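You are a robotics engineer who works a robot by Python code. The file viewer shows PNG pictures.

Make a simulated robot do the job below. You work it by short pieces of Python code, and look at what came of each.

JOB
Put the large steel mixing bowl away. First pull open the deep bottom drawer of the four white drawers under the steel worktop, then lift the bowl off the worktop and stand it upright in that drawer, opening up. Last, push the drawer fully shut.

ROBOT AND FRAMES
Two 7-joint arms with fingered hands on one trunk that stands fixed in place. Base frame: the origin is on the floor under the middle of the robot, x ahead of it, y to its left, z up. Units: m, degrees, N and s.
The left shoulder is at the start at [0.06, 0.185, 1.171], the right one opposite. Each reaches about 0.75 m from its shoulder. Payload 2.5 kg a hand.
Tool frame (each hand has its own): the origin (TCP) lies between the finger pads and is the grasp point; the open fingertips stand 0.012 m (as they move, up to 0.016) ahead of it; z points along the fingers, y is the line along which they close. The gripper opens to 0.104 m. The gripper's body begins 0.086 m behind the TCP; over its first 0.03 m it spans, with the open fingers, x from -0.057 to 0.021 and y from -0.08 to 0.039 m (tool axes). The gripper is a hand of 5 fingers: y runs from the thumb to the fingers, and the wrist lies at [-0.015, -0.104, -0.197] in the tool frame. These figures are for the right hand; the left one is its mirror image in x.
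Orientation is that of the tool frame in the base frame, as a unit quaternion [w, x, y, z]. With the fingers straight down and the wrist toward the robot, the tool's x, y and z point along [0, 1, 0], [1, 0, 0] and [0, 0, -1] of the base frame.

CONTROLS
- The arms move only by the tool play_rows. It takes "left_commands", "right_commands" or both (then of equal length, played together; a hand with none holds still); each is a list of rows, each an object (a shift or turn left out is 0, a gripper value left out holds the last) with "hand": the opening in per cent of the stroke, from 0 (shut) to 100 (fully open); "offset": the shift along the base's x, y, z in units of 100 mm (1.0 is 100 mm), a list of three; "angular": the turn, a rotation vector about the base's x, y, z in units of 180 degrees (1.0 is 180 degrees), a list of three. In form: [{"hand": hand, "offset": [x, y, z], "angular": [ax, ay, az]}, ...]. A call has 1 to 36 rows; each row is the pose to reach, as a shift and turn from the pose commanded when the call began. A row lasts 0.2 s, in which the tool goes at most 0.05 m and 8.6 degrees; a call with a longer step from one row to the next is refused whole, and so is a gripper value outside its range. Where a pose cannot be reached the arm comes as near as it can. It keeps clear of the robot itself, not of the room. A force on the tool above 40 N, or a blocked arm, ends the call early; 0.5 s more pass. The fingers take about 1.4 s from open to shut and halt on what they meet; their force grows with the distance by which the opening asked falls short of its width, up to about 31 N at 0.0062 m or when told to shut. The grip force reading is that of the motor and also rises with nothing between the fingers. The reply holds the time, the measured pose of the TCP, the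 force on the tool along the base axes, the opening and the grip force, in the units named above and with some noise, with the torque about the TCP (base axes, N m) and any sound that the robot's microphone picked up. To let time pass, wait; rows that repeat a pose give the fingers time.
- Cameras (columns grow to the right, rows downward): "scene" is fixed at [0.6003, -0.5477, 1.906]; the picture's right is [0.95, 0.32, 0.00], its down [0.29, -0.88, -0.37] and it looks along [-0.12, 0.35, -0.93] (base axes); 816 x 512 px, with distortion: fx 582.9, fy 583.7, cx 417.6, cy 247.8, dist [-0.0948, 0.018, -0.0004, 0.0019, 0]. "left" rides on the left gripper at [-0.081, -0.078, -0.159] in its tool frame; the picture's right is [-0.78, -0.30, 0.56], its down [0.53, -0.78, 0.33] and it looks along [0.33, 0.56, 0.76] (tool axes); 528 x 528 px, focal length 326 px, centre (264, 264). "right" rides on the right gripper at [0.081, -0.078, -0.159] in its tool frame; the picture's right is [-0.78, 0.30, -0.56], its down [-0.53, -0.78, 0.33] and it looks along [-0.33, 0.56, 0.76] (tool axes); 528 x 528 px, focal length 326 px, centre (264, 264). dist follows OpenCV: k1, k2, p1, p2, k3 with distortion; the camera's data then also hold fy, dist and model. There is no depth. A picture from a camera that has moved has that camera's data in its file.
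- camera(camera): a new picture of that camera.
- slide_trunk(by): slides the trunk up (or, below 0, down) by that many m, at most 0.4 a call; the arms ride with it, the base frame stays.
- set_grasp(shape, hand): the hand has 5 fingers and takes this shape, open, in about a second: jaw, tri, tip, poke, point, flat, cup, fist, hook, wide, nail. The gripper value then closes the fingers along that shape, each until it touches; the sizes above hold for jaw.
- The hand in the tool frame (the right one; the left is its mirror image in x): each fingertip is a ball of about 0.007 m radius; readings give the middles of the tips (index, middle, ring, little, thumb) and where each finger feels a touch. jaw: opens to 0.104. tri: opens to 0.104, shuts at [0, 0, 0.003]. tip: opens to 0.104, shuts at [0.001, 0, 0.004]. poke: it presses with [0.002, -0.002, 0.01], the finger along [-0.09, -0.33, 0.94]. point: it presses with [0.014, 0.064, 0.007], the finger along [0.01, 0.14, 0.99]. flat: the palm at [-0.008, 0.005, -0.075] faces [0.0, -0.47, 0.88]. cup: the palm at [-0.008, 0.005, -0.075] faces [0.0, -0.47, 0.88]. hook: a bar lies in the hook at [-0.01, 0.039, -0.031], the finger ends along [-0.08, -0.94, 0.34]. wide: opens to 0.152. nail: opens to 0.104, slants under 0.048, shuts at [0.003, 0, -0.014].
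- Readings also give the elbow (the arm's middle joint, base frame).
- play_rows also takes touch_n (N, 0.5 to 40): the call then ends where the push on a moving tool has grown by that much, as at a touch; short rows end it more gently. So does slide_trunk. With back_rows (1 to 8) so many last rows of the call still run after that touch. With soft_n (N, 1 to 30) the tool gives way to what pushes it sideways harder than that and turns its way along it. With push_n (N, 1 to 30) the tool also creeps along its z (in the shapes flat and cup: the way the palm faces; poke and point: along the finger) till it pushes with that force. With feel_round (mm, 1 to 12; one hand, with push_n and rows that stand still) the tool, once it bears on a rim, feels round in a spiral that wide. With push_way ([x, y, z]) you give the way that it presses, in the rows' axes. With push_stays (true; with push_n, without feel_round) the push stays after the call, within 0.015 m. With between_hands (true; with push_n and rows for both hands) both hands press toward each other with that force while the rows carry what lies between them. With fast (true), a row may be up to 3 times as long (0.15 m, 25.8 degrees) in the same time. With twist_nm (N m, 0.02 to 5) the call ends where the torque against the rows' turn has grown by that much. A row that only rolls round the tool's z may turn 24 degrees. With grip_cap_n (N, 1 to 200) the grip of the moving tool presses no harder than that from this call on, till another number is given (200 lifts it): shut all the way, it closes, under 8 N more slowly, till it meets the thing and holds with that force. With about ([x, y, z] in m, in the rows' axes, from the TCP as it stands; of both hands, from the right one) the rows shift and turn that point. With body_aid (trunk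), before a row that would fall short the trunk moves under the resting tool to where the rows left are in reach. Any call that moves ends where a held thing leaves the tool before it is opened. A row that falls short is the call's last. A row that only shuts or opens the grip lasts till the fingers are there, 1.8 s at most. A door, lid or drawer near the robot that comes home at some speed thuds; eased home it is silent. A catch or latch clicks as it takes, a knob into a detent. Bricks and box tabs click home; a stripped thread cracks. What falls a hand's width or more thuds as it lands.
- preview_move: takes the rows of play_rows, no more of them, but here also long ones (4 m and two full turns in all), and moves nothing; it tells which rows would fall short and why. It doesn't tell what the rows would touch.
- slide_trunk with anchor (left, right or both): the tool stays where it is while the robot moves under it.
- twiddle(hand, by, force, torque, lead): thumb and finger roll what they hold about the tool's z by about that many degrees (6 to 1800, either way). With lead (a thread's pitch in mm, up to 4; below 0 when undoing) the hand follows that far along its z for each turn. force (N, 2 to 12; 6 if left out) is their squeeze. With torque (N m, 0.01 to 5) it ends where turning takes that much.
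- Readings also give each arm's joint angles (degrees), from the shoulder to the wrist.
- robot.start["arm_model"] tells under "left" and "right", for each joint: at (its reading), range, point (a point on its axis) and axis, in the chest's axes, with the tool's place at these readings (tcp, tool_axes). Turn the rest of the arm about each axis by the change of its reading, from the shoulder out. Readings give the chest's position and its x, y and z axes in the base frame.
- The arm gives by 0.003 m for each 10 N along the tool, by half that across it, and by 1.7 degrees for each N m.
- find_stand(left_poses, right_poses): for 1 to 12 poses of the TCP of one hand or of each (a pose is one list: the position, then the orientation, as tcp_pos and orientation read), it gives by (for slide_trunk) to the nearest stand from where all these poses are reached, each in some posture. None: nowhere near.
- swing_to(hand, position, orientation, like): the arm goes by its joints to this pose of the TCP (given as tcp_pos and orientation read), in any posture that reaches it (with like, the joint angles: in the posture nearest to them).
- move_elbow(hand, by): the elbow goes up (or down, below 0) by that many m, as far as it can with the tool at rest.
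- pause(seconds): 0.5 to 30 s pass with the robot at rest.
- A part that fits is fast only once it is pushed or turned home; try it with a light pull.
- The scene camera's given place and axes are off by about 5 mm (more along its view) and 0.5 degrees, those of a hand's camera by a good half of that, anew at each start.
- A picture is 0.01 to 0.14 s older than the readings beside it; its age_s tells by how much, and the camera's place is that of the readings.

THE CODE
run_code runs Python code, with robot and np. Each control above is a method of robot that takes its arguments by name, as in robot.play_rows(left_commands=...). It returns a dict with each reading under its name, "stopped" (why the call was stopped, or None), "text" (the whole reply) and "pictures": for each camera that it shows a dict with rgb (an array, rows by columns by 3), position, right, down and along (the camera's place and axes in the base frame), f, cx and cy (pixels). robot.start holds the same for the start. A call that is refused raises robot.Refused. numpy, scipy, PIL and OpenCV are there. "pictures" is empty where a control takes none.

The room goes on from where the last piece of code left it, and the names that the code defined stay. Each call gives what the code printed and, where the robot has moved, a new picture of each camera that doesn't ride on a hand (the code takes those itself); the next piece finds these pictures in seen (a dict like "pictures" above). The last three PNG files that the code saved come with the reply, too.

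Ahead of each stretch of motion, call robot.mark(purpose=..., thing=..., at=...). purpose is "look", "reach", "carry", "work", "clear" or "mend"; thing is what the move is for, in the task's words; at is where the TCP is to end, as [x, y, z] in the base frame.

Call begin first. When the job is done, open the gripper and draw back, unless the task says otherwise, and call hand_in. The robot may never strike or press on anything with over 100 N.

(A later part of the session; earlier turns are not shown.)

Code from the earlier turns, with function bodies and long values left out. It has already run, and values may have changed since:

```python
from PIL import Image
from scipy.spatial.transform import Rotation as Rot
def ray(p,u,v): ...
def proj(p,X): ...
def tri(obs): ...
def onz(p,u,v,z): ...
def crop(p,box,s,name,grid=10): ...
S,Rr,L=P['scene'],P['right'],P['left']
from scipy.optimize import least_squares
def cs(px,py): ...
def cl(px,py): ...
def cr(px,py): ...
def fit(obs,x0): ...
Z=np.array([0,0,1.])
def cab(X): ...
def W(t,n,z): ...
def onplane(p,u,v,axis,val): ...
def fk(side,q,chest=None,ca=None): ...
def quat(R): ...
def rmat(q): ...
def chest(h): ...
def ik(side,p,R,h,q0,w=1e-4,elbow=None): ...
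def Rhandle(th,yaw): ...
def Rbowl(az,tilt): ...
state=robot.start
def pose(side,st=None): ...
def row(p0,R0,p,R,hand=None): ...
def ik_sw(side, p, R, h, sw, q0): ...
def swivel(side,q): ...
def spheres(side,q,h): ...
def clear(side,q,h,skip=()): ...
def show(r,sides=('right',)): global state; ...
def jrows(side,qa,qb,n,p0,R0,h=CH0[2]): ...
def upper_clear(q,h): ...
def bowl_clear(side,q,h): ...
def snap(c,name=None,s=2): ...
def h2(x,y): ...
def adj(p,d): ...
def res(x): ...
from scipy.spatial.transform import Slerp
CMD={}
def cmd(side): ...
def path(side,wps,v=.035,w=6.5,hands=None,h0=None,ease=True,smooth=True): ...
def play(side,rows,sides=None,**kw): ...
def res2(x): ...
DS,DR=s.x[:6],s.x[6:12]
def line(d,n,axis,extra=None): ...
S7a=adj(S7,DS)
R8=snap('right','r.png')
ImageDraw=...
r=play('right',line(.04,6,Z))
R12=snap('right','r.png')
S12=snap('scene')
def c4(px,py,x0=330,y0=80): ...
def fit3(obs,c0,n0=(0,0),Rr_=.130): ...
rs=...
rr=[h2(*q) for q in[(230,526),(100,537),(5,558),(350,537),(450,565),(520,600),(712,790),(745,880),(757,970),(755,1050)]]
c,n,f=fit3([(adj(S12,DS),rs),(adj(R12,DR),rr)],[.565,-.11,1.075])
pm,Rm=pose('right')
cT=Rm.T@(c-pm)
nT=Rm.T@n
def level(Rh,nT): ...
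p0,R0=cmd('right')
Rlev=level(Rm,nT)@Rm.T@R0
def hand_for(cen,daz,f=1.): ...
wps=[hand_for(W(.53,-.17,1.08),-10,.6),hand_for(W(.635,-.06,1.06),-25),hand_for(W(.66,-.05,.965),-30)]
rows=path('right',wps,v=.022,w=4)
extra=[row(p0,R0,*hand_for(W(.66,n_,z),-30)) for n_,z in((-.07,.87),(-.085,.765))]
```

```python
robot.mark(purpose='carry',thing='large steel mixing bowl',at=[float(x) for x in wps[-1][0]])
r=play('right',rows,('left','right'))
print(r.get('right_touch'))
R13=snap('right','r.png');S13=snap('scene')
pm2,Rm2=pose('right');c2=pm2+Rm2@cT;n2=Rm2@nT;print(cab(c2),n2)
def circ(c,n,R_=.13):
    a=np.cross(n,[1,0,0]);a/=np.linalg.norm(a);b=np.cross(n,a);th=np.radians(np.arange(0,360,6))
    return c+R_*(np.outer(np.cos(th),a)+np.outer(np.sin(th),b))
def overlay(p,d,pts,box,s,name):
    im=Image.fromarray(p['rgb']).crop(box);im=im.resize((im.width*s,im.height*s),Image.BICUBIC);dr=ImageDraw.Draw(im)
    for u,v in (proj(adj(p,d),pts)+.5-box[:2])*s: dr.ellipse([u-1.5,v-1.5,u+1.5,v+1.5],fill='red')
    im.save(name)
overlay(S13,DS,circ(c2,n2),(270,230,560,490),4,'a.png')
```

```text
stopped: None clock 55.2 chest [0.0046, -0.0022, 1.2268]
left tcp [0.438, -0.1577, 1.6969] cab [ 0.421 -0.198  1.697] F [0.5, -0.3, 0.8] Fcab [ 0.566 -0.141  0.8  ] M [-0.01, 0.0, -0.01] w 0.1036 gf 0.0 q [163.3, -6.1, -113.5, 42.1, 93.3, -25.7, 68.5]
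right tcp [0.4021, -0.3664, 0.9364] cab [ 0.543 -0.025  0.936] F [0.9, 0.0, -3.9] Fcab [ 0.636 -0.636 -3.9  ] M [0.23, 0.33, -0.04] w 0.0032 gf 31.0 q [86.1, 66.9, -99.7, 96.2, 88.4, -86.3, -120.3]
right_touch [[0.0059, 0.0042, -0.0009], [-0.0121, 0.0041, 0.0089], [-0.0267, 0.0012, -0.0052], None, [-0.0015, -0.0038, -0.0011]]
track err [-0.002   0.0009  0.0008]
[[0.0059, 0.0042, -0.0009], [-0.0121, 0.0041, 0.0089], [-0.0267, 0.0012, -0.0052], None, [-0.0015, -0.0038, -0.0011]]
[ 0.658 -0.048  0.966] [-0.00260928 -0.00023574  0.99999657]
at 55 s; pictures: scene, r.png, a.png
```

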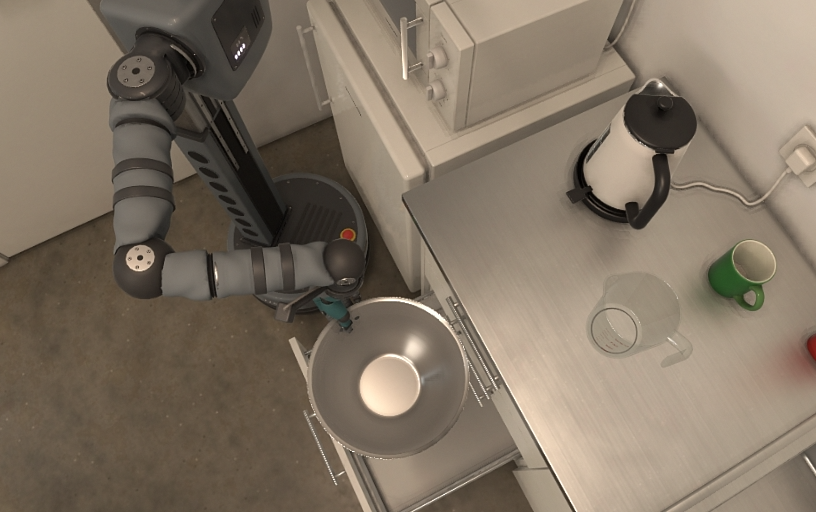

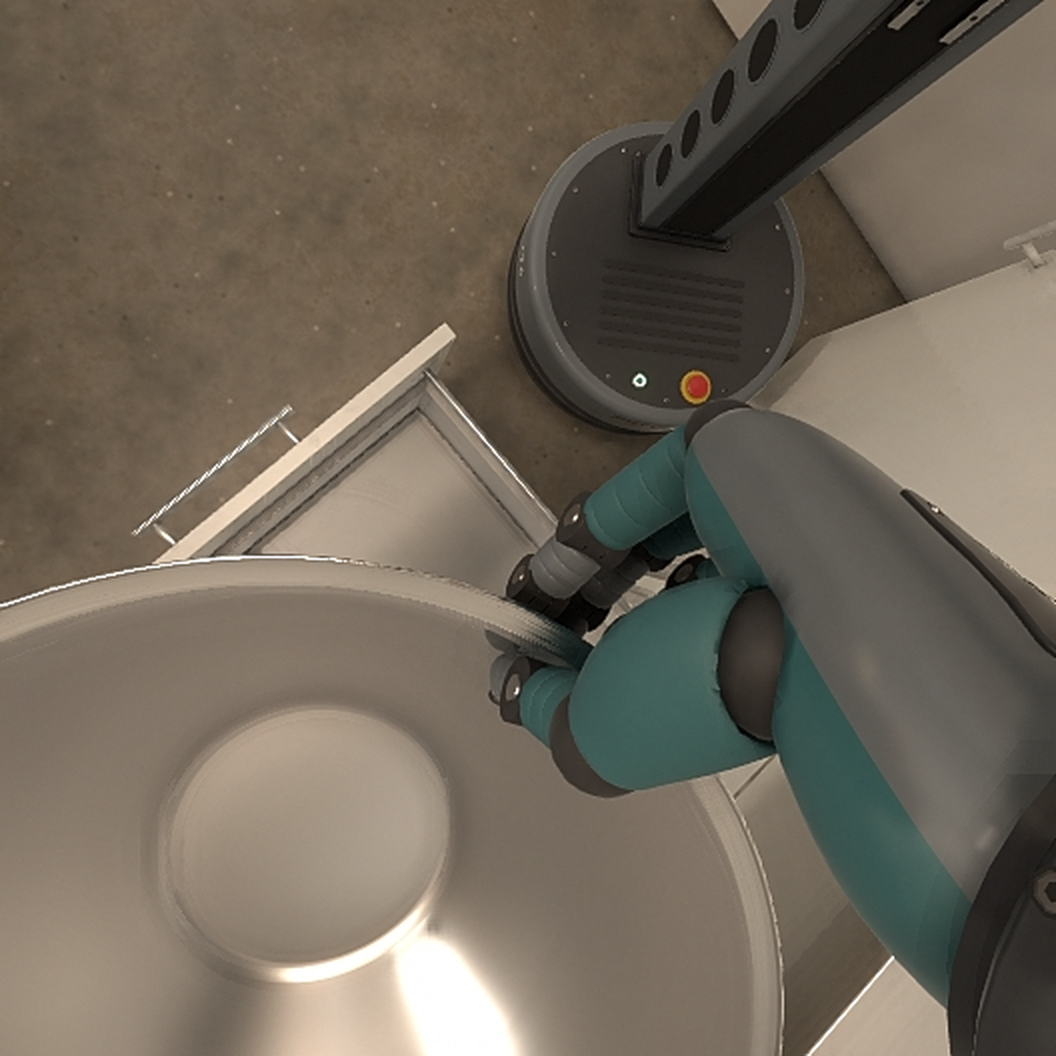

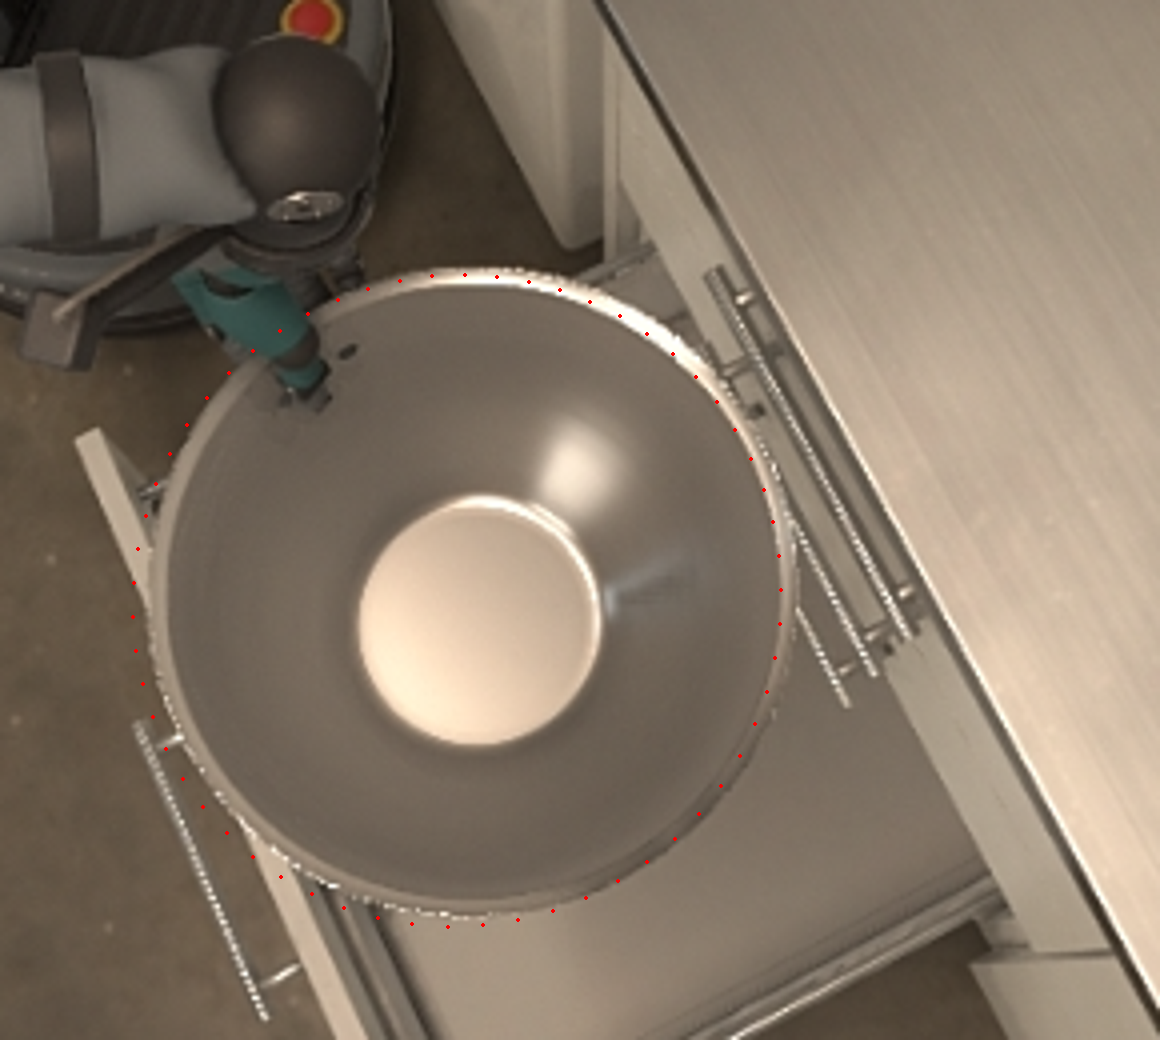

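```python
print(upper_clear(state['left_joint angles'],.75))
robot.mark(purpose='carry',thing='large steel mixing bowl',at=[float(x) for x in pm2-Z*.4])
r=robot.slide_trunk(by=-.4);show(r,('left','right'))
CMD['right']=(CMD['right'][0]-Z*.4,CMD['right'][1])
R14=snap('right','r.png');S14=snap('scene')
pm2,Rm2=pose('right');c2=pm2+Rm2@cT;n2=Rm2@nT;print(cab(c2),n2,r.get('right_touch'))
overlay(S14,DS,circ(c2,n2),(270,260,560,490),4,'a.png')
```

```text
0.029
stopped: None clock 60.5 chest [0.0026, -0.0034, 0.826]
left tcp [0.4374, -0.1567, 1.297] cab [ 0.42  -0.198  1.297] F [-0.2, 0.2, -0.1] Fcab [-0.283 -0.    -0.1  ] M [-0.01, 0.01, 0.02] w 0.1036 gf 0.0 q [162.7, -6.6, -112.6, 40.7, 93.9, -26.1, 66.9]
right tcp [0.4006, -0.3655, 0.5356] cab [ 0.542 -0.025  0.536] F [0.3, 0.3, -2.7] Fcab [ 0.    -0.424 -2.7  ] M [0.2, 0.33, 0.05] w 0.0033 gf 30.9 q [88.0, 66.8, -101.8, 95.9, 89.2, -85.7, -120.6]
right_touch [[0.0072, 0.004, -0.0017], [-0.0033, 0.0031, 0.0094], [-0.0293, 0.0035, -0.0076], [-0.0414, -0.0011, -0.0101], [0.001, -0.0039, -0.0015]]
[ 0.656 -0.048  0.565] [-0.003262   -0.00287887  0.99999054] [[0.0072, 0.004, -0.0017], [-0.0033, 0.0031, 0.0094], [-0.0293, 0.0035, -0.0076], [-0.0414, -0.0011, -0.0101], [0.001, -0.0039, -0.0015]]
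at 61 s; pictures: scene, r.png, a.png
```

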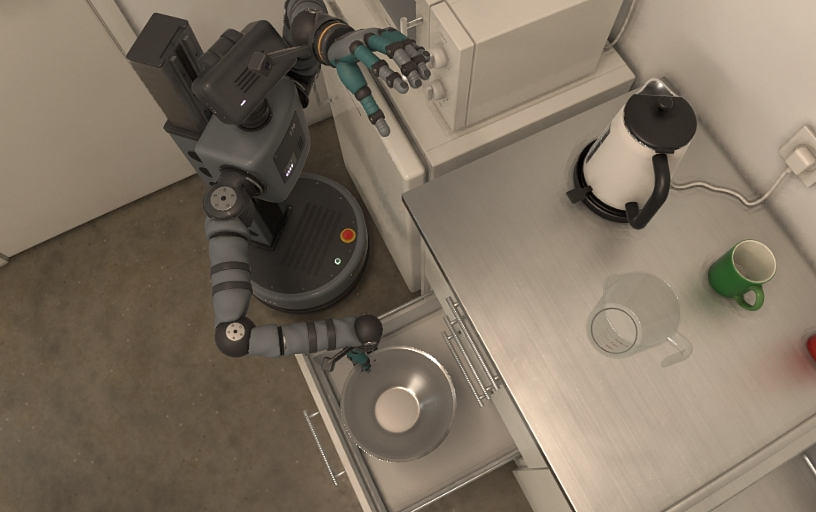

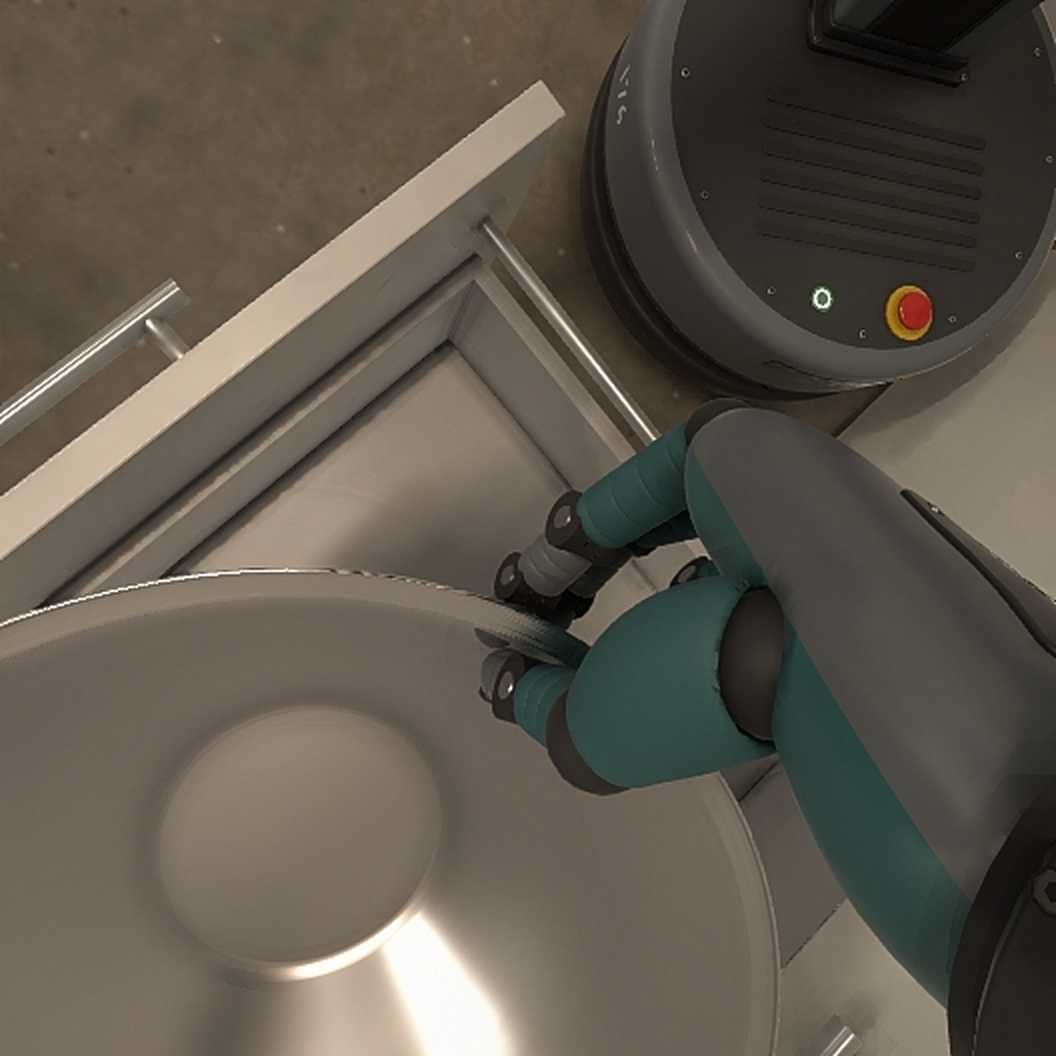

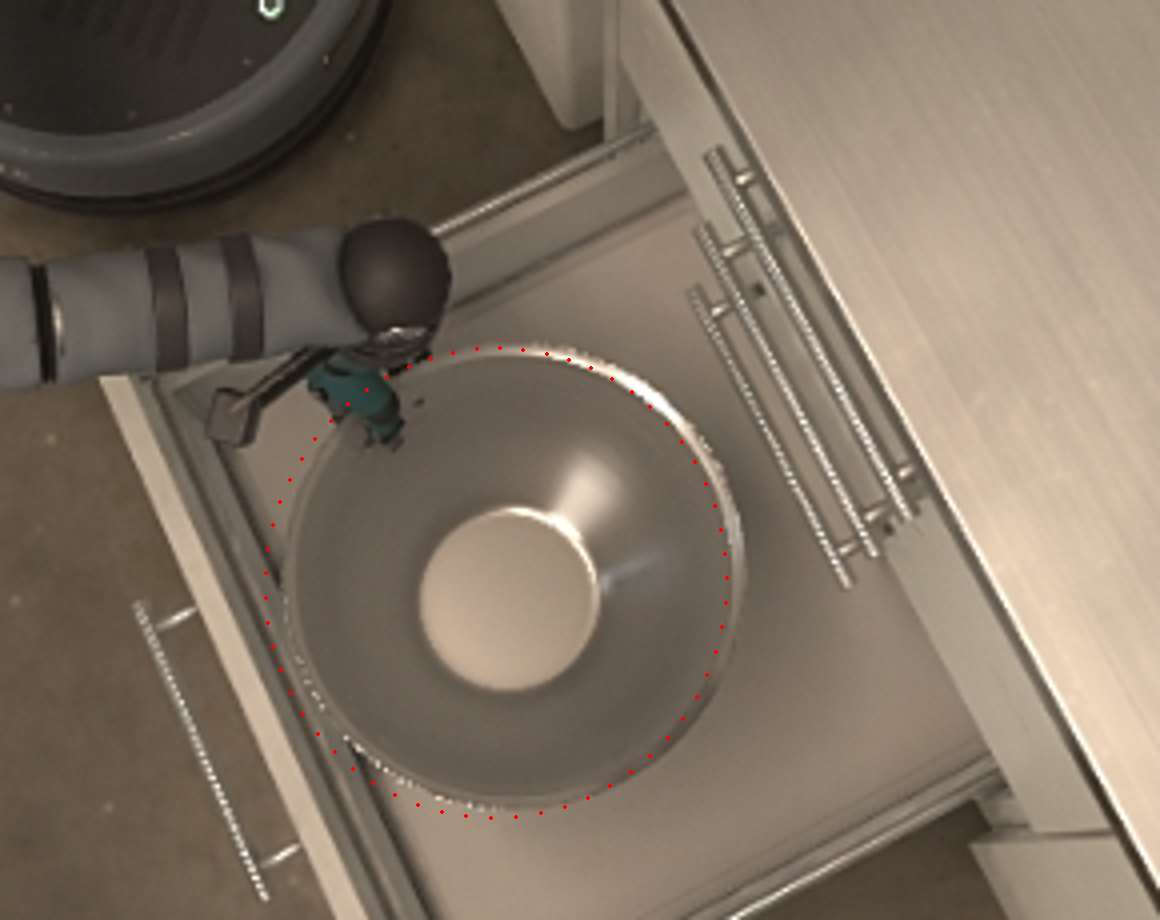

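```python
rs=[c4(*q,270,260) for q in[(510,344),(620,372),(700,440),(746,570),(715,695),(630,775),(510,809),(400,782),(315,705),(283,580),(305,475)]]
rr=[h2(*q) for q in[(270,567),(130,583),(5,620),(400,577),(500,602),(728,790),(765,880),(780,970),(778,1050)]]
c,n,f=fit3([(adj(S14,DS),rs),(adj(R14,DR),rr)],c2);print(cab(c),cab(n),np.degrees(np.arccos(n[2])),f)
pm,Rm=pose('right');cT=Rm.T@(c-pm);nT=Rm.T@n;print(cT,nT)
X=tri([(adj(R14,DR),*h2(450,342)),(adj(R8,DR),*h2(336,282)),(S7a,323,366)]);print('floor corner',cab(X[0]),X[1])
```

```text
[ 0.657 -0.058  0.569] [-0.014 -0.036  0.999] 2.1933795357331483 [-0.0011 -0.0018 -0.0005  0.0014  0.0019 -0.001  -0.0007  0.0002  0.0015 -0.0012 -0.0005  0.0002 -0.0001 -0.0005  0.0005  0.0012  0.0016  0.0011  0.0004
 -0.0004]
[ 0.00217101 -0.12013518  0.03341106] [ 0.08711614 -0.50724687 -0.85738637]
floor corner [0.417 0.089 0.182] [0.002, 0.0023, 0.0041]
at 61 s; pictures: none, as the robot has not moved
```

```python
p0,R0=cmd('right')
Rlev=level(Rm,nT)@Rm.T@R0
off=p0-pm
def hand2(cen):
    return cen-Rlev@(R0.T@Rm)@cT+off,Rlev
fin=hand2(W(.662,-.088,.30))[0]
robot.mark(purpose='carry',thing='large steel mixing bowl',at=[float(x) for x in fin])
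r=robot.slide_trunk(by=-.1);show(r,('left','right'))
CMD['right']=(CMD['right'][0]-Z*.1,CMD['right'][1])
assert r['stopped'] is None and r['right_grip_force']>25 and r.get('right_touch')
rows=path('right',[hand2(W(.66,-.08,.40)),hand2(W(.662,-.088,.328))],v=.018,w=3)
t=robot.preview_move(right_commands=rows)['text'].split('\n')[0];print(t)
assert 'every row' in t
r=play('right',rows)
R15=snap('right','r.png');S15=snap('scene')
pm2,Rm2=pose('right');c2=pm2+Rm2@cT;n2=Rm2@nT;print(cab(c2),n2,r.get('right_touch'))
overlay(S15,DS,circ(c2,n2),(270,260,560,490),4,'a.png')
```

```text
stopped: None clock 62.3 chest [0.0021, -0.0017, 0.7257]
left tcp [0.4358, -0.1562, 1.1979] cab [ 0.419 -0.198  1.198] F [0.3, -1.0, -0.6] Fcab [ 0.919  0.495 -0.6  ] M [0.01, 0.0, 0.02] w 0.1036 gf 0.1 q [162.7, -6.7, -112.3, 40.3, 94.2, -26.3, 66.3]
right tcp [0.4002, -0.3661, 0.4376] cab [ 0.542 -0.024  0.438] F [0.6, 0.4, -4.2] Fcab [ 0.141 -0.707 -4.2  ] M [0.21, 0.36, 0.02] w 0.0033 gf 30.5 q [87.6, 66.9, -100.9, 95.9, 89.1, -86.2, -120.8]
right_touch [[0.0081, 0.004, -0.0026], [-0.0101, 0.0029, 0.0089], [-0.0266, 0.0014, -0.0062], [-0.0394, -0.0005, -0.0092], [0.001, -0.0039, -0.0009]]
every row is in reach
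stopped: None clock 64.7 chest [0.0025, -0.0019, 0.7265]
right tcp [0.4258, -0.3449, 0.2962] cab [ 0.545 -0.057  0.296] F [1.0, 0.2, -3.6] Fcab [ 0.566 -0.849 -3.6  ] M [0.22, 0.31, 0.0] w 0.0035 gf 31.6 q [69.3, 51.5, -104.0, 73.9, 87.4, -65.1, -125.5]
right_touch [[0.0057, 0.0035, 0.0], [-0.0113, 0.0019, 0.0085], [-0.0266, 0.0002, -0.0081], None, [0.0016, -0.0034, -0.001]]
track err [-0.0032  0.0036  0.0006]
[ 0.661 -0.089  0.329] [-0.00008465 -0.00060536  0.99999981] [[0.0057, 0.0035, 0.0], [-0.0113, 0.0019, 0.0085], [-0.0266, 0.0002, -0.0081], None, [0.0016, -0.0034, -0.001]]
at 65 s; pictures: scene, r.png, a.png
```

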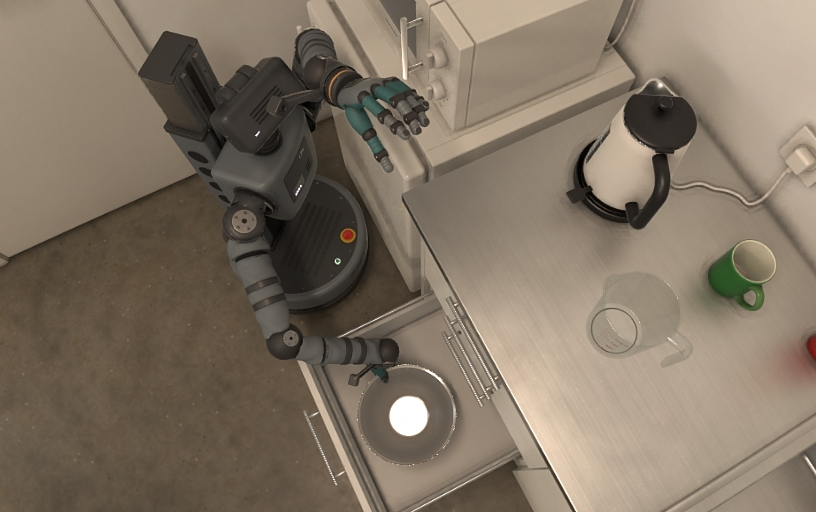

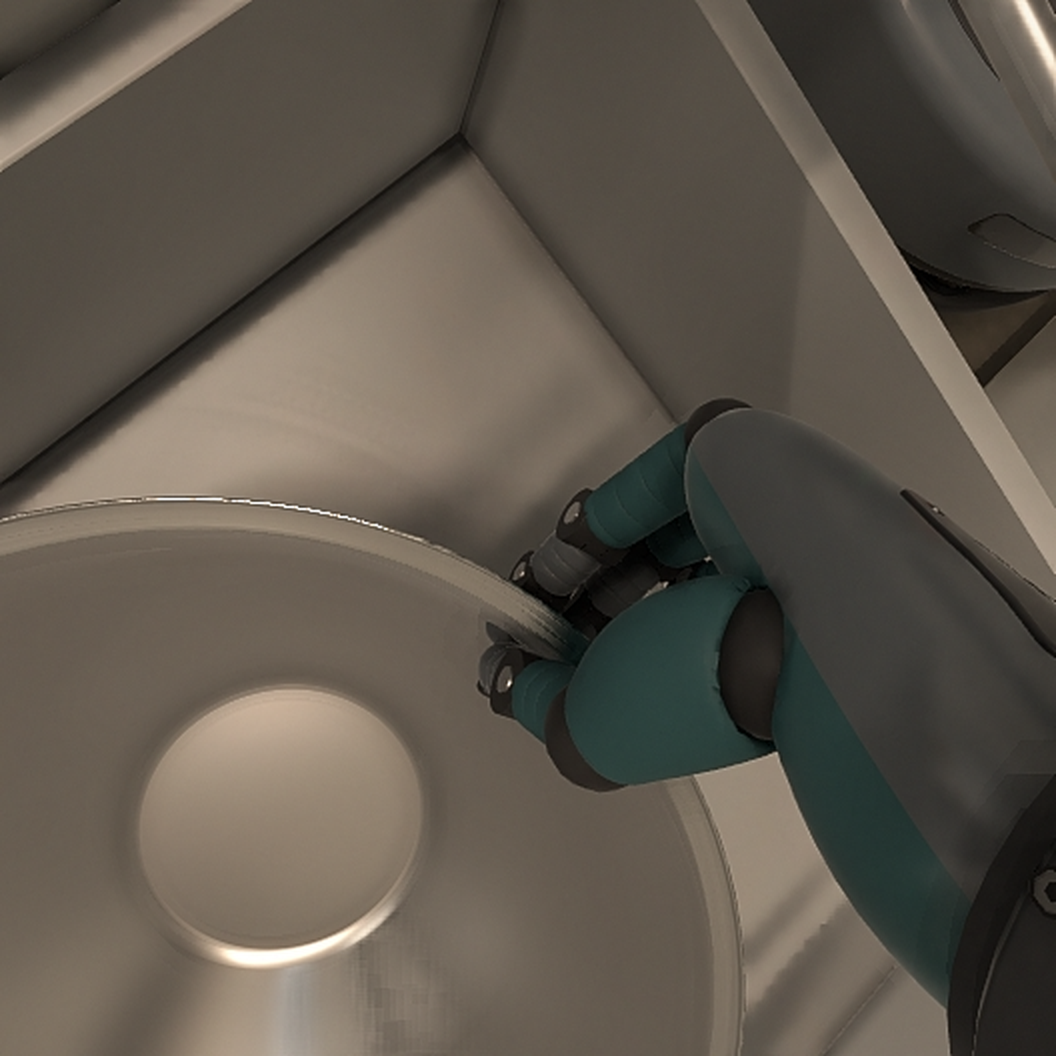

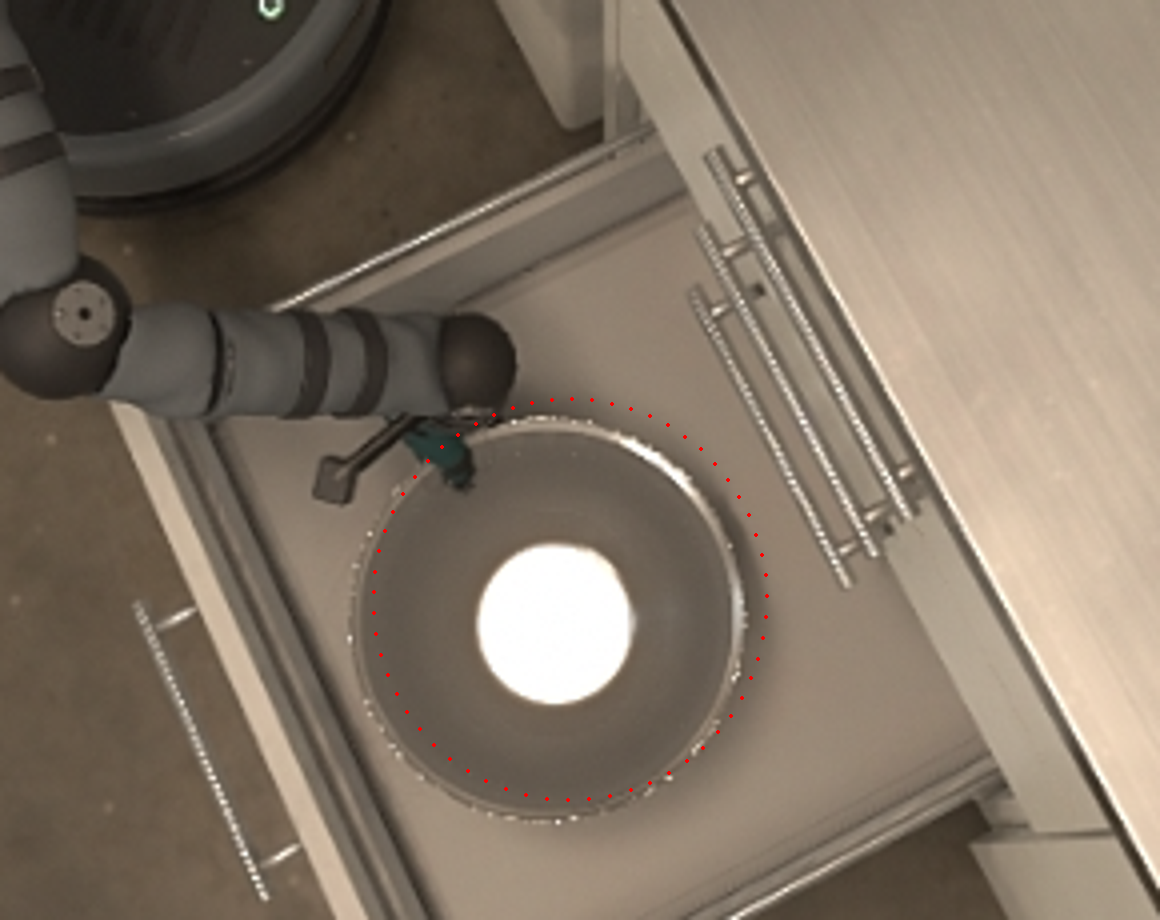

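```python
rs=[c4(*q,270,260) for q in[(550,416),(640,440),(715,510),(746,620),(718,725),(650,793),(555,823),(450,795),(375,725),(348,620),(370,530)]]
rr=[h2(*q) for q in[(190,496),(80,503),(5,518),(320,509),(430,543),(510,585),(700,790),(732,880),(746,980),(742,1050)]]
c,n,f=fit3([(adj(S15,DS),rs),(adj(R15,DR),rr)],c2);print(cab(c),cab(n),np.degrees(np.arccos(n[2])),f)
X=tri([(adj(R15,DR),*h2(461,135)),(adj(R14,DR),*h2(450,342)),(adj(R8,DR),*h2(336,282))]);print('floor corner',cab(X[0]),X[1])
pm,Rm=pose('right');cT=Rm.T@(c-pm);nT=Rm.T@n
p0,R0=cmd('right')
Rl=Slerp([0,1],Rot.from_matrix([R0,level(Rm,nT)@Rm.T@R0]))(.6).as_matrix()
rows=[row(p0,R0,p0-Z*.007*k,Slerp([0,1],Rot.from_matrix([R0,Rl]))(min(k/2,1)).as_matrix()) for k in range(1,7)]
robot.mark(purpose='carry',thing='large steel mixing bowl',at=[float(x) for x in p0-Z*.028])
r=play('right',rows,touch_n=3.5)
print(r['text'].split('\n')[0],r.get('right_mean force'))
R16=snap('right','r.png');S16=snap('scene');crop(S16,(300,320,520,490),5,'a.png')
```

```text
[ 0.665 -0.068  0.332] [-0.003  0.036  0.999] 2.0756060150090643 [ 0.0001  0.0004  0.0017  0.0026  0.0035  0.0024  0.0019 -0.0006  0.0008 -0.0005 -0.0015  0.0021  0.0017  0.0011  0.0024  0.002   0.0015  0.001   0.0006
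  0.0001 -0.0009]
floor corner [0.416 0.09  0.189] [0.0011, 0.0009, 0.0005]
stopped: stopped in row 5 (right hand): the force on the tool changed by as much as was asked; the commanded pose now lies on the row's line, as far along as the tool got clock 66.5 chest [0.0024, -0.0017, 0.7265]
right tcp [0.4257, -0.3469, 0.2717] cab [ 0.546 -0.056  0.272] F [-0.2, -0.4, -2.1] Fcab [ 0.141  0.424 -2.1  ] M [0.14, 0.14, -0.01] w 0.0034 gf 31.0 q [66.2, 48.2, -103.9, 68.8, 86.8, -63.4, -126.5]
right_touch [[0.0076, 0.0035, -0.001], [-0.0095, 0.0021, 0.0077], [-0.027, 0.0007, -0.0097], None, [0.0011, -0.004, -0.0008]]
clock: 66.5 None
at 66 s; pictures: scene, r.png, a.png
```

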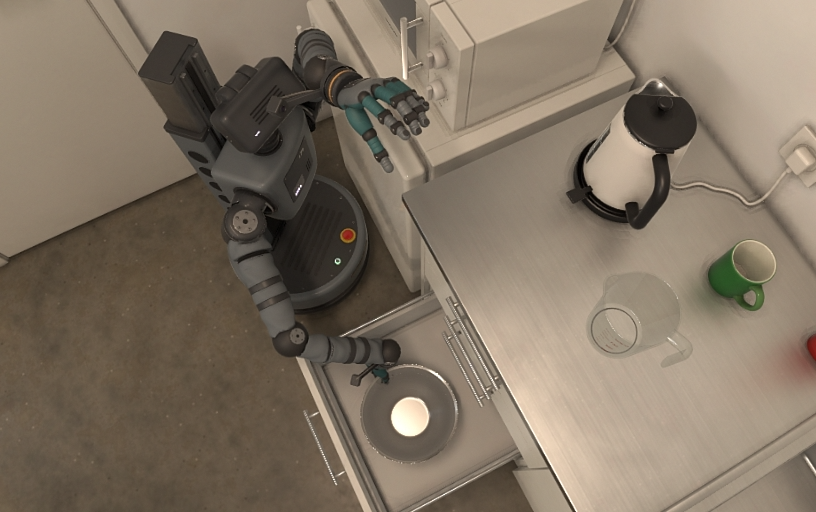

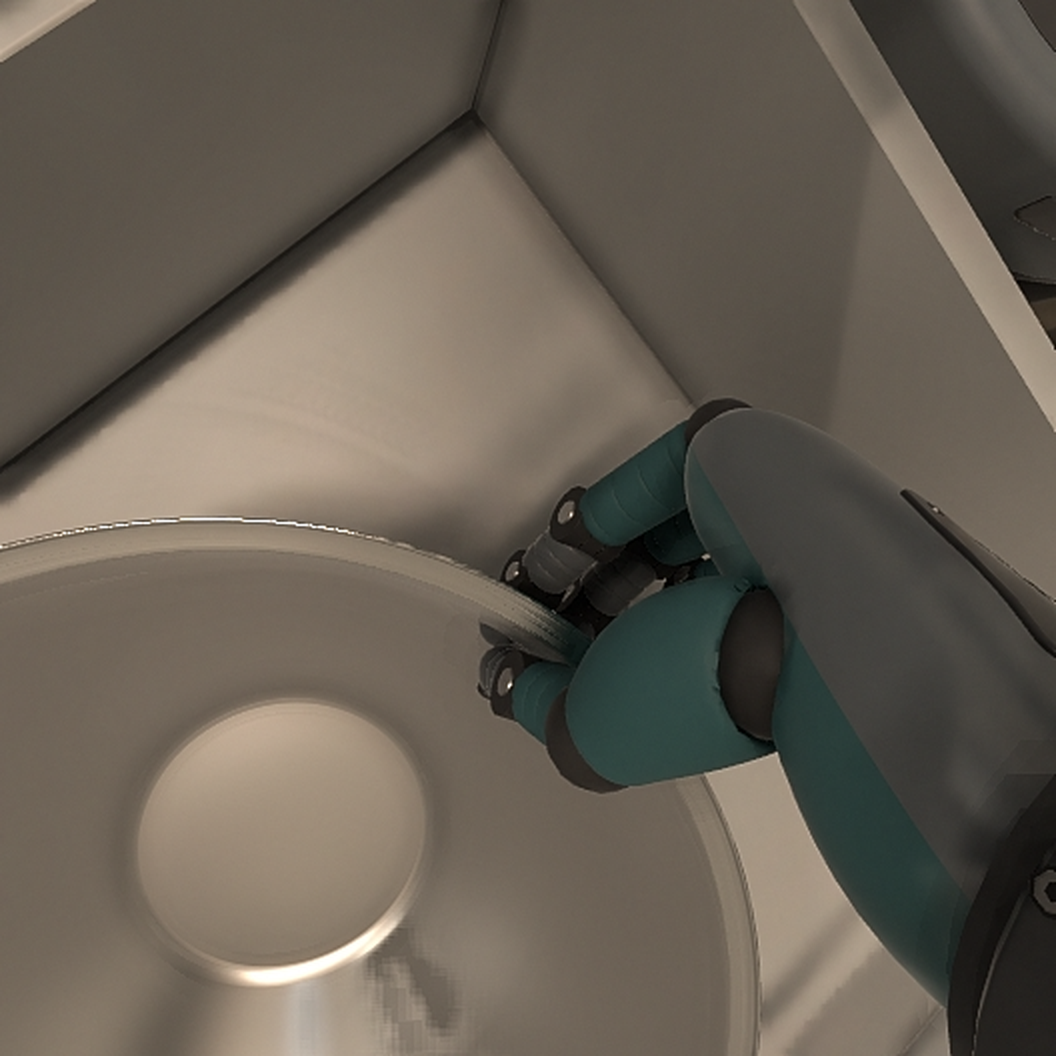

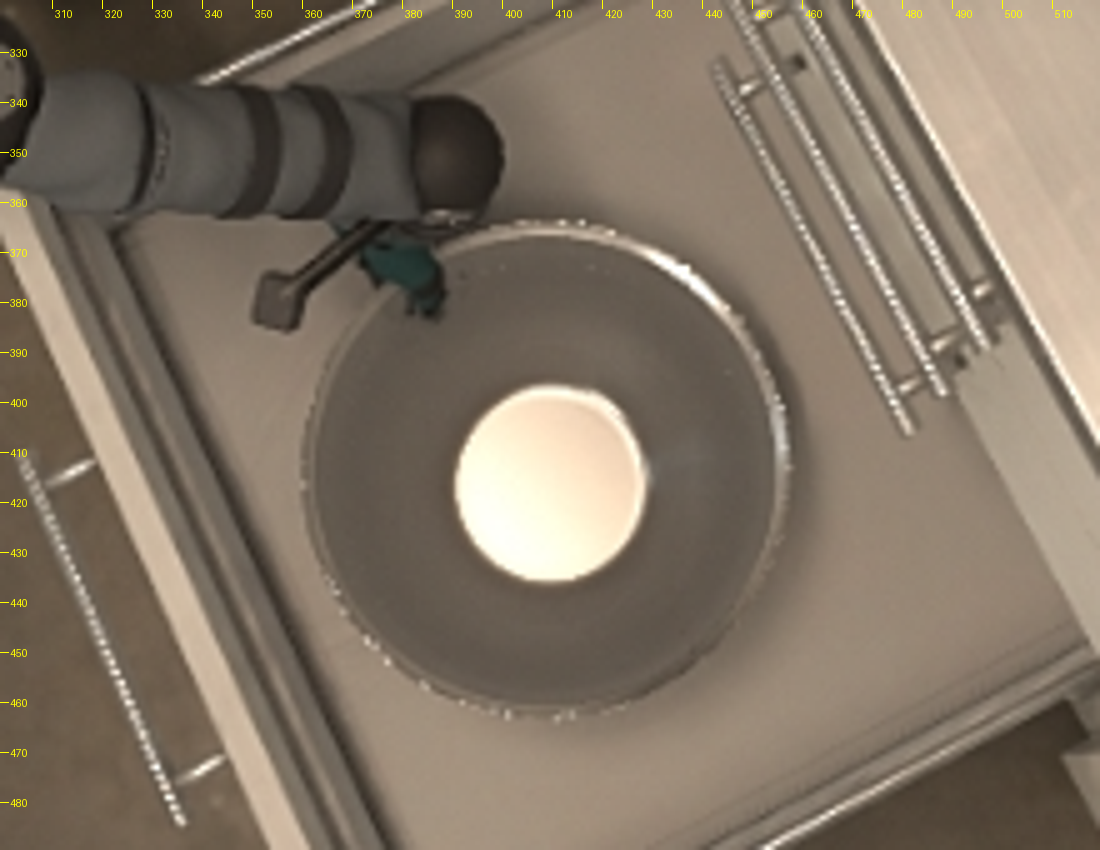

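```python
CMD.pop('right',None)
p0,R0=pose('right')
RP=Rhandle(50,25)
sl=Slerp([0,1],Rot.from_matrix([R0,RP]));print(np.degrees((Rot.from_matrix(RP)*Rot.from_matrix(R0).inv()).magnitude()))
oo=R0[:,1].copy();oo[2]=0;oo/=np.linalg.norm(oo)
TP,ZP=.475,.385
wps=[(p0+Z*.075+oo*.012,R0),(W(.52,-.02,.49),sl(.25).as_matrix()),(W(.495,.11,.525),sl(.62).as_matrix()),(W(.478,.185,.47),sl(.92).as_matrix()),(W(TP,.165,ZP),RP)]
arc=path('right',wps,v=.035,w=6.3,hands=[45,45,35,15,4,4])
print(len(arc))
push=[row(p0,R0,W(TP,n_,ZP),RP) for n_ in(.05,-.1,-.26)]
print(robot.preview_move(right_commands=arc+push)['text'])
h=state['chest position'][2]
for sw in(35,70,95):
    q=np.array([0,50,30,60,110,-80,-110.])
    for n_ in(.165,.05,-.1,-.25):
        q,e=ik_sw('right',W(TP,n_,ZP),RP,h,sw,q);print(sw,n_,np.round(q),round(e,3),cab(fk('right',q,chest(h))[2][3]))
```

```text
128.04578047369995
27
right hand would fall short: row 29, 30 (row 29: joint 2, 3 at its end (1 is at the shoulder); short by 0.144 m and 0.0 degrees; another posture of the arm reaches the last pose; with body_aid the robot looks for a place from which the rows are in reach)
right fingertips at the last pose, as now bent (base frame): [[0.522, -0.144, 0.385], [0.53, -0.16, 0.392], [0.532, -0.175, 0.396], [0.532, -0.187, 0.411], [0.517, -0.156, 0.379]]
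35 0.165 [ -23.   21.   73.   72.  107.  -99. -115.] 0.0 [0.19  0.231 0.497]
35 0.05 [ -23.   11.   57.   93.  105.  -79. -108.] 0.0 [0.155 0.2   0.48 ]
35 -0.1 [ -22.   15.   26.  104.   99.  -46. -100.] 0.0 [0.171 0.2   0.48 ]
35 -0.25 [ -2.  25. -10.  96.  79. -16. -75.] 0.0 [0.259 0.158 0.48 ]
70 0.165 [ -42.   30.   52.   72.  135.  -81. -126.] 0.0 [0.177 0.294 0.55 ]
70 0.05 [ -42.   28.   38.   93.  134.  -57. -122.] 0.0 [0.166 0.286 0.542]
70 -0.1 [ -30.   41.    7.  104.  143.  -21. -126.] 0.0 [0.238 0.274 0.541]
70 -0.25 [ 12.  48. -43.  96. 101.  10. -75.] 0.0 [0.345 0.184 0.542]
95 0.165 [ -54.   40.   39.   72.  159.  -73. -139.] 0.0 [0.193 0.325 0.598]
95 0.05 [ -53.   42.   27.   93.  163.  -47. -142.] 0.001 [0.203 0.324 0.597]
95 -0.1 [ -31.   47.    2.  104.  163.  -18. -143.] 0.06 [0.257 0.283 0.559]
95 -0.25 [ 38.  56. -81.  96. 105.  29. -62.] 0.0 [0.397 0.165 0.597]
at 66 s; pictures: scene
```

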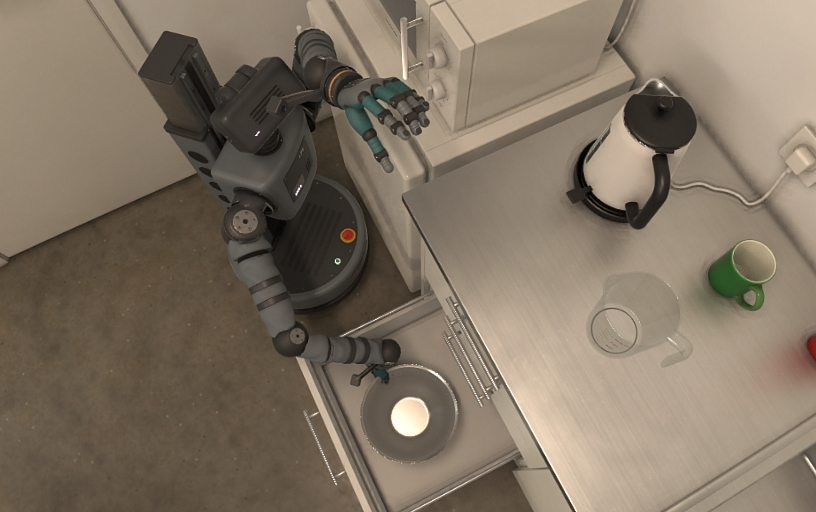

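```python
RP=Rhandle(55,10);TP=.47
q=np.array([-15,25,60,60,107,-99,-115.])
for n_ in(.165,.05,-.1,-.25):
    q,e=ik_sw('right',W(TP,n_,ZP),RP,h,30,q);print(n_,np.round(q),round(e,3),cab(fk('right',q,chest(h))[2][3]))
sl=Slerp([0,1],Rot.from_matrix([R0,RP]))
top=(W(.525,.04,.515),sl(.25).as_matrix())
qnow=np.array(state['right_joint angles']);print(swivel('right',qnow))
qa,e=ik_sw('right',top[0],top[1],h,swivel('right',qnow),qnow);print(np.round(qa),e)
for tg in (W(TP,.2,.47),W(TP,.19,.42),W(TP,.18,.385)):
    qb,e=ik_sw('right',tg,RP,h,30,[-15,25,60,60,107,-99,-115.]);print(cab(tg),np.round(qb),e)
    for f in np.linspace(0,1,9):
        q=qa+(qb-qa)*f;print('   ',cab(fk('right',q,chest(h))[0]),clear('right',q,h)[0])
```

```text
0.165 [ -18.   28.   72.   67.   97. -109. -105.] 0.0 [0.23  0.236 0.507]
0.05 [-17.  18.  57.  90.  96. -92. -94.] 0.0 [0.199 0.202 0.482]
-0.1 [-13.  18.  29. 100.  90. -64. -82.] 0.0 [0.21  0.184 0.476]
-0.25 [  5.  23.  -3.  92.  78. -40. -67.] 0.0 [0.275 0.134 0.48 ]
108.92511608202845
[ 145.   86. -146.   95.  113.  -89. -120.] 0.054825020726222896
[0.47 0.2  0.47] [ -23.   35.   81.   73.  105. -114.  -92.] 1.9062555773199606e-14
    [0.525 0.039 0.515] (0.076, 'index', 'dr_front')
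    [0.544 0.002 0.559] (0.129, 'index', 'dr_front')
    [ 0.54  -0.052  0.586] (0.121, 'little', 'handles')
    [ 0.523 -0.1    0.598] (0.093, 'little', 'handles')
    [ 0.508 -0.123  0.597] (0.086, 'little', 'handles')
    [ 0.509 -0.109  0.581] (0.082, 'little', 'handles')
    [ 0.518 -0.05   0.545] (0.085, 'upper', 'dr_front')
    [0.513 0.056 0.498] (0.012, 'thumb', 'dr_front')
    [0.47 0.2  0.47] (0.055, 'index', 'dr_front')
[0.47 0.19 0.42] [ -20.   32.   77.   68.  100. -112. -101.] 1.3088190292469982e-13
    [0.525 0.039 0.515] (0.076, 'index', 'dr_front')
    [0.55  0.003 0.56 ] (0.127, 'index', 'dr_front')
    [ 0.55  -0.052  0.586] (0.118, 'little', 'handles')
    [ 0.536 -0.104  0.596] (0.083, 'little', 'handles')
    [ 0.523 -0.13   0.59 ] (0.072, 'little', 'handles')
    [ 0.523 -0.12   0.567] (0.067, 'little', 'handles')
    [ 0.53  -0.064  0.521] (0.077, 'upper', 'dr_front')
    [0.52  0.042 0.462] (0.009, 'thumb', 'dr_front')
    [0.47 0.19 0.42] (0.007, 'index', 'dr_front')
[0.47  0.18  0.385] [ -18.   31.   74.   63.   96. -111. -107.] 3.8939914322494534e-13
    [0.525 0.039 0.515] (0.076, 'index', 'dr_front')
    [0.554 0.004 0.56 ] (0.126, 'index', 'dr_front')
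    [ 0.559 -0.052  0.587] (0.116, 'little', 'handles')
    [ 0.547 -0.105  0.594] (0.075, 'little', 'handles')
    [ 0.536 -0.134  0.585] (0.06, 'little', 'handles')
    [ 0.535 -0.126  0.557] (0.055, 'little', 'handles')
    [ 0.539 -0.072  0.504] (0.073, 'upper', 'dr_front')
    [0.526 0.032 0.436] (0.019, 'thumb', 'dr_front')
    [0.47  0.18  0.385] (-0.007, 'index', 'dr_front')
at 66 s; pictures: none, as the robot has not moved
```

```python
RP=Rhandle(55,22)
top=(W(.535,-.04,.47),R0)
qa,e=ik_sw('right',top[0],top[1],h,108,qnow);print(np.round(qa),e)
tg=W(.475,.165,.535)
qb,e=ik_sw('right',tg,RP,h,32,[-15,25,60,60,107,-99,-115.]);print(cab(tg),np.round(qb),e)
for f in np.linspace(0,1,13):
    q=qa+(qb-qa)*f;print('   ',cab(fk('right',q,chest(h))[0]),clear('right',q,h)[0])
rows=[{'hand':12},{'hand':28},{'hand':42}]+path('right',[(p0+Z*.075+oo*.010,R0),top],v=.028,hands=[46,46,30])
t=robot.preview_move(right_commands=rows)['text'].split('\n')[0];print(t)
assert 'every row' in t
robot.mark(purpose='clear',thing='large steel mixing bowl',at=[float(x) for x in top[0]])
r=play('right',rows,('left','right'));print(swivel('right',r['right_joint angles']))
R17=snap('right','r.png');S17=snap('scene');crop(S17,(300,320,520,490),5,'a.png')
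```

```text
[ 110.   62. -124.   96.  100.  -81. -120.] 1.616626755568894e-14
[0.475 0.165 0.535] [-28.  29.  84.  98. 113. -99. -82.] 1.5531470261916132e-13
    [ 0.535 -0.04   0.47 ] (0.077, 'little', 'dr_left')
    [ 0.504 -0.097  0.476] (0.076, 'index', 'dr_left')
    [ 0.469 -0.145  0.485] (0.058, 'thumb', 'handles')
    [ 0.437 -0.181  0.5  ] (0.048, 'thumb', 'handles')
    [ 0.413 -0.204  0.518] (0.027, 'little', 'cab')
    [ 0.403 -0.214  0.537] (0.017, 'little', 'cab')
    [ 0.408 -0.209  0.553] (0.014, 'little', 'cab')
    [ 0.425 -0.187  0.561] (0.033, 'little', 'cab')
    [ 0.45  -0.148  0.56 ] (0.052, 'upper', 'dr_front')
    [ 0.474 -0.09   0.551] (0.058, 'upper', 'dr_front')
    [ 0.49  -0.016  0.538] (0.082, 'fore', 'dr_front')
    [0.491 0.072 0.53 ] (0.041, 'thumb', 'dr_front')
    [0.475 0.165 0.535] (0.097, 'thumb', 'dr_front')
every row is in reach
stopped: None clock 71.0 chest [0.002, -0.0017, 0.7266]
left tcp [0.4367, -0.156, 1.1971] cab [ 0.419 -0.198  1.197] F [-0.3, 0.4, -0.1] Fcab [-0.495 -0.071 -0.1  ] M [0.02, 0.01, 0.02] w 0.1036 gf 0.0 q [162.8, -6.5, -112.7, 40.9, 93.7, -26.1, 67.1]
right tcp [0.4066, -0.3509, 0.4715] cab [ 0.536 -0.039  0.472] F [-0.3, -0.3, -0.1] Fcab [-0.     0.424 -0.1  ] M [0.03, -0.01, -0.01] w 0.0325 gf 0.1 q [89.5, 65.8, -96.2, 96.6, 91.6, -92.1, -119.3]
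track err [ 0.     -0.0009  0.0015]
94.43369095015271
at 71 s; pictures: scene, r.png, a.png
```

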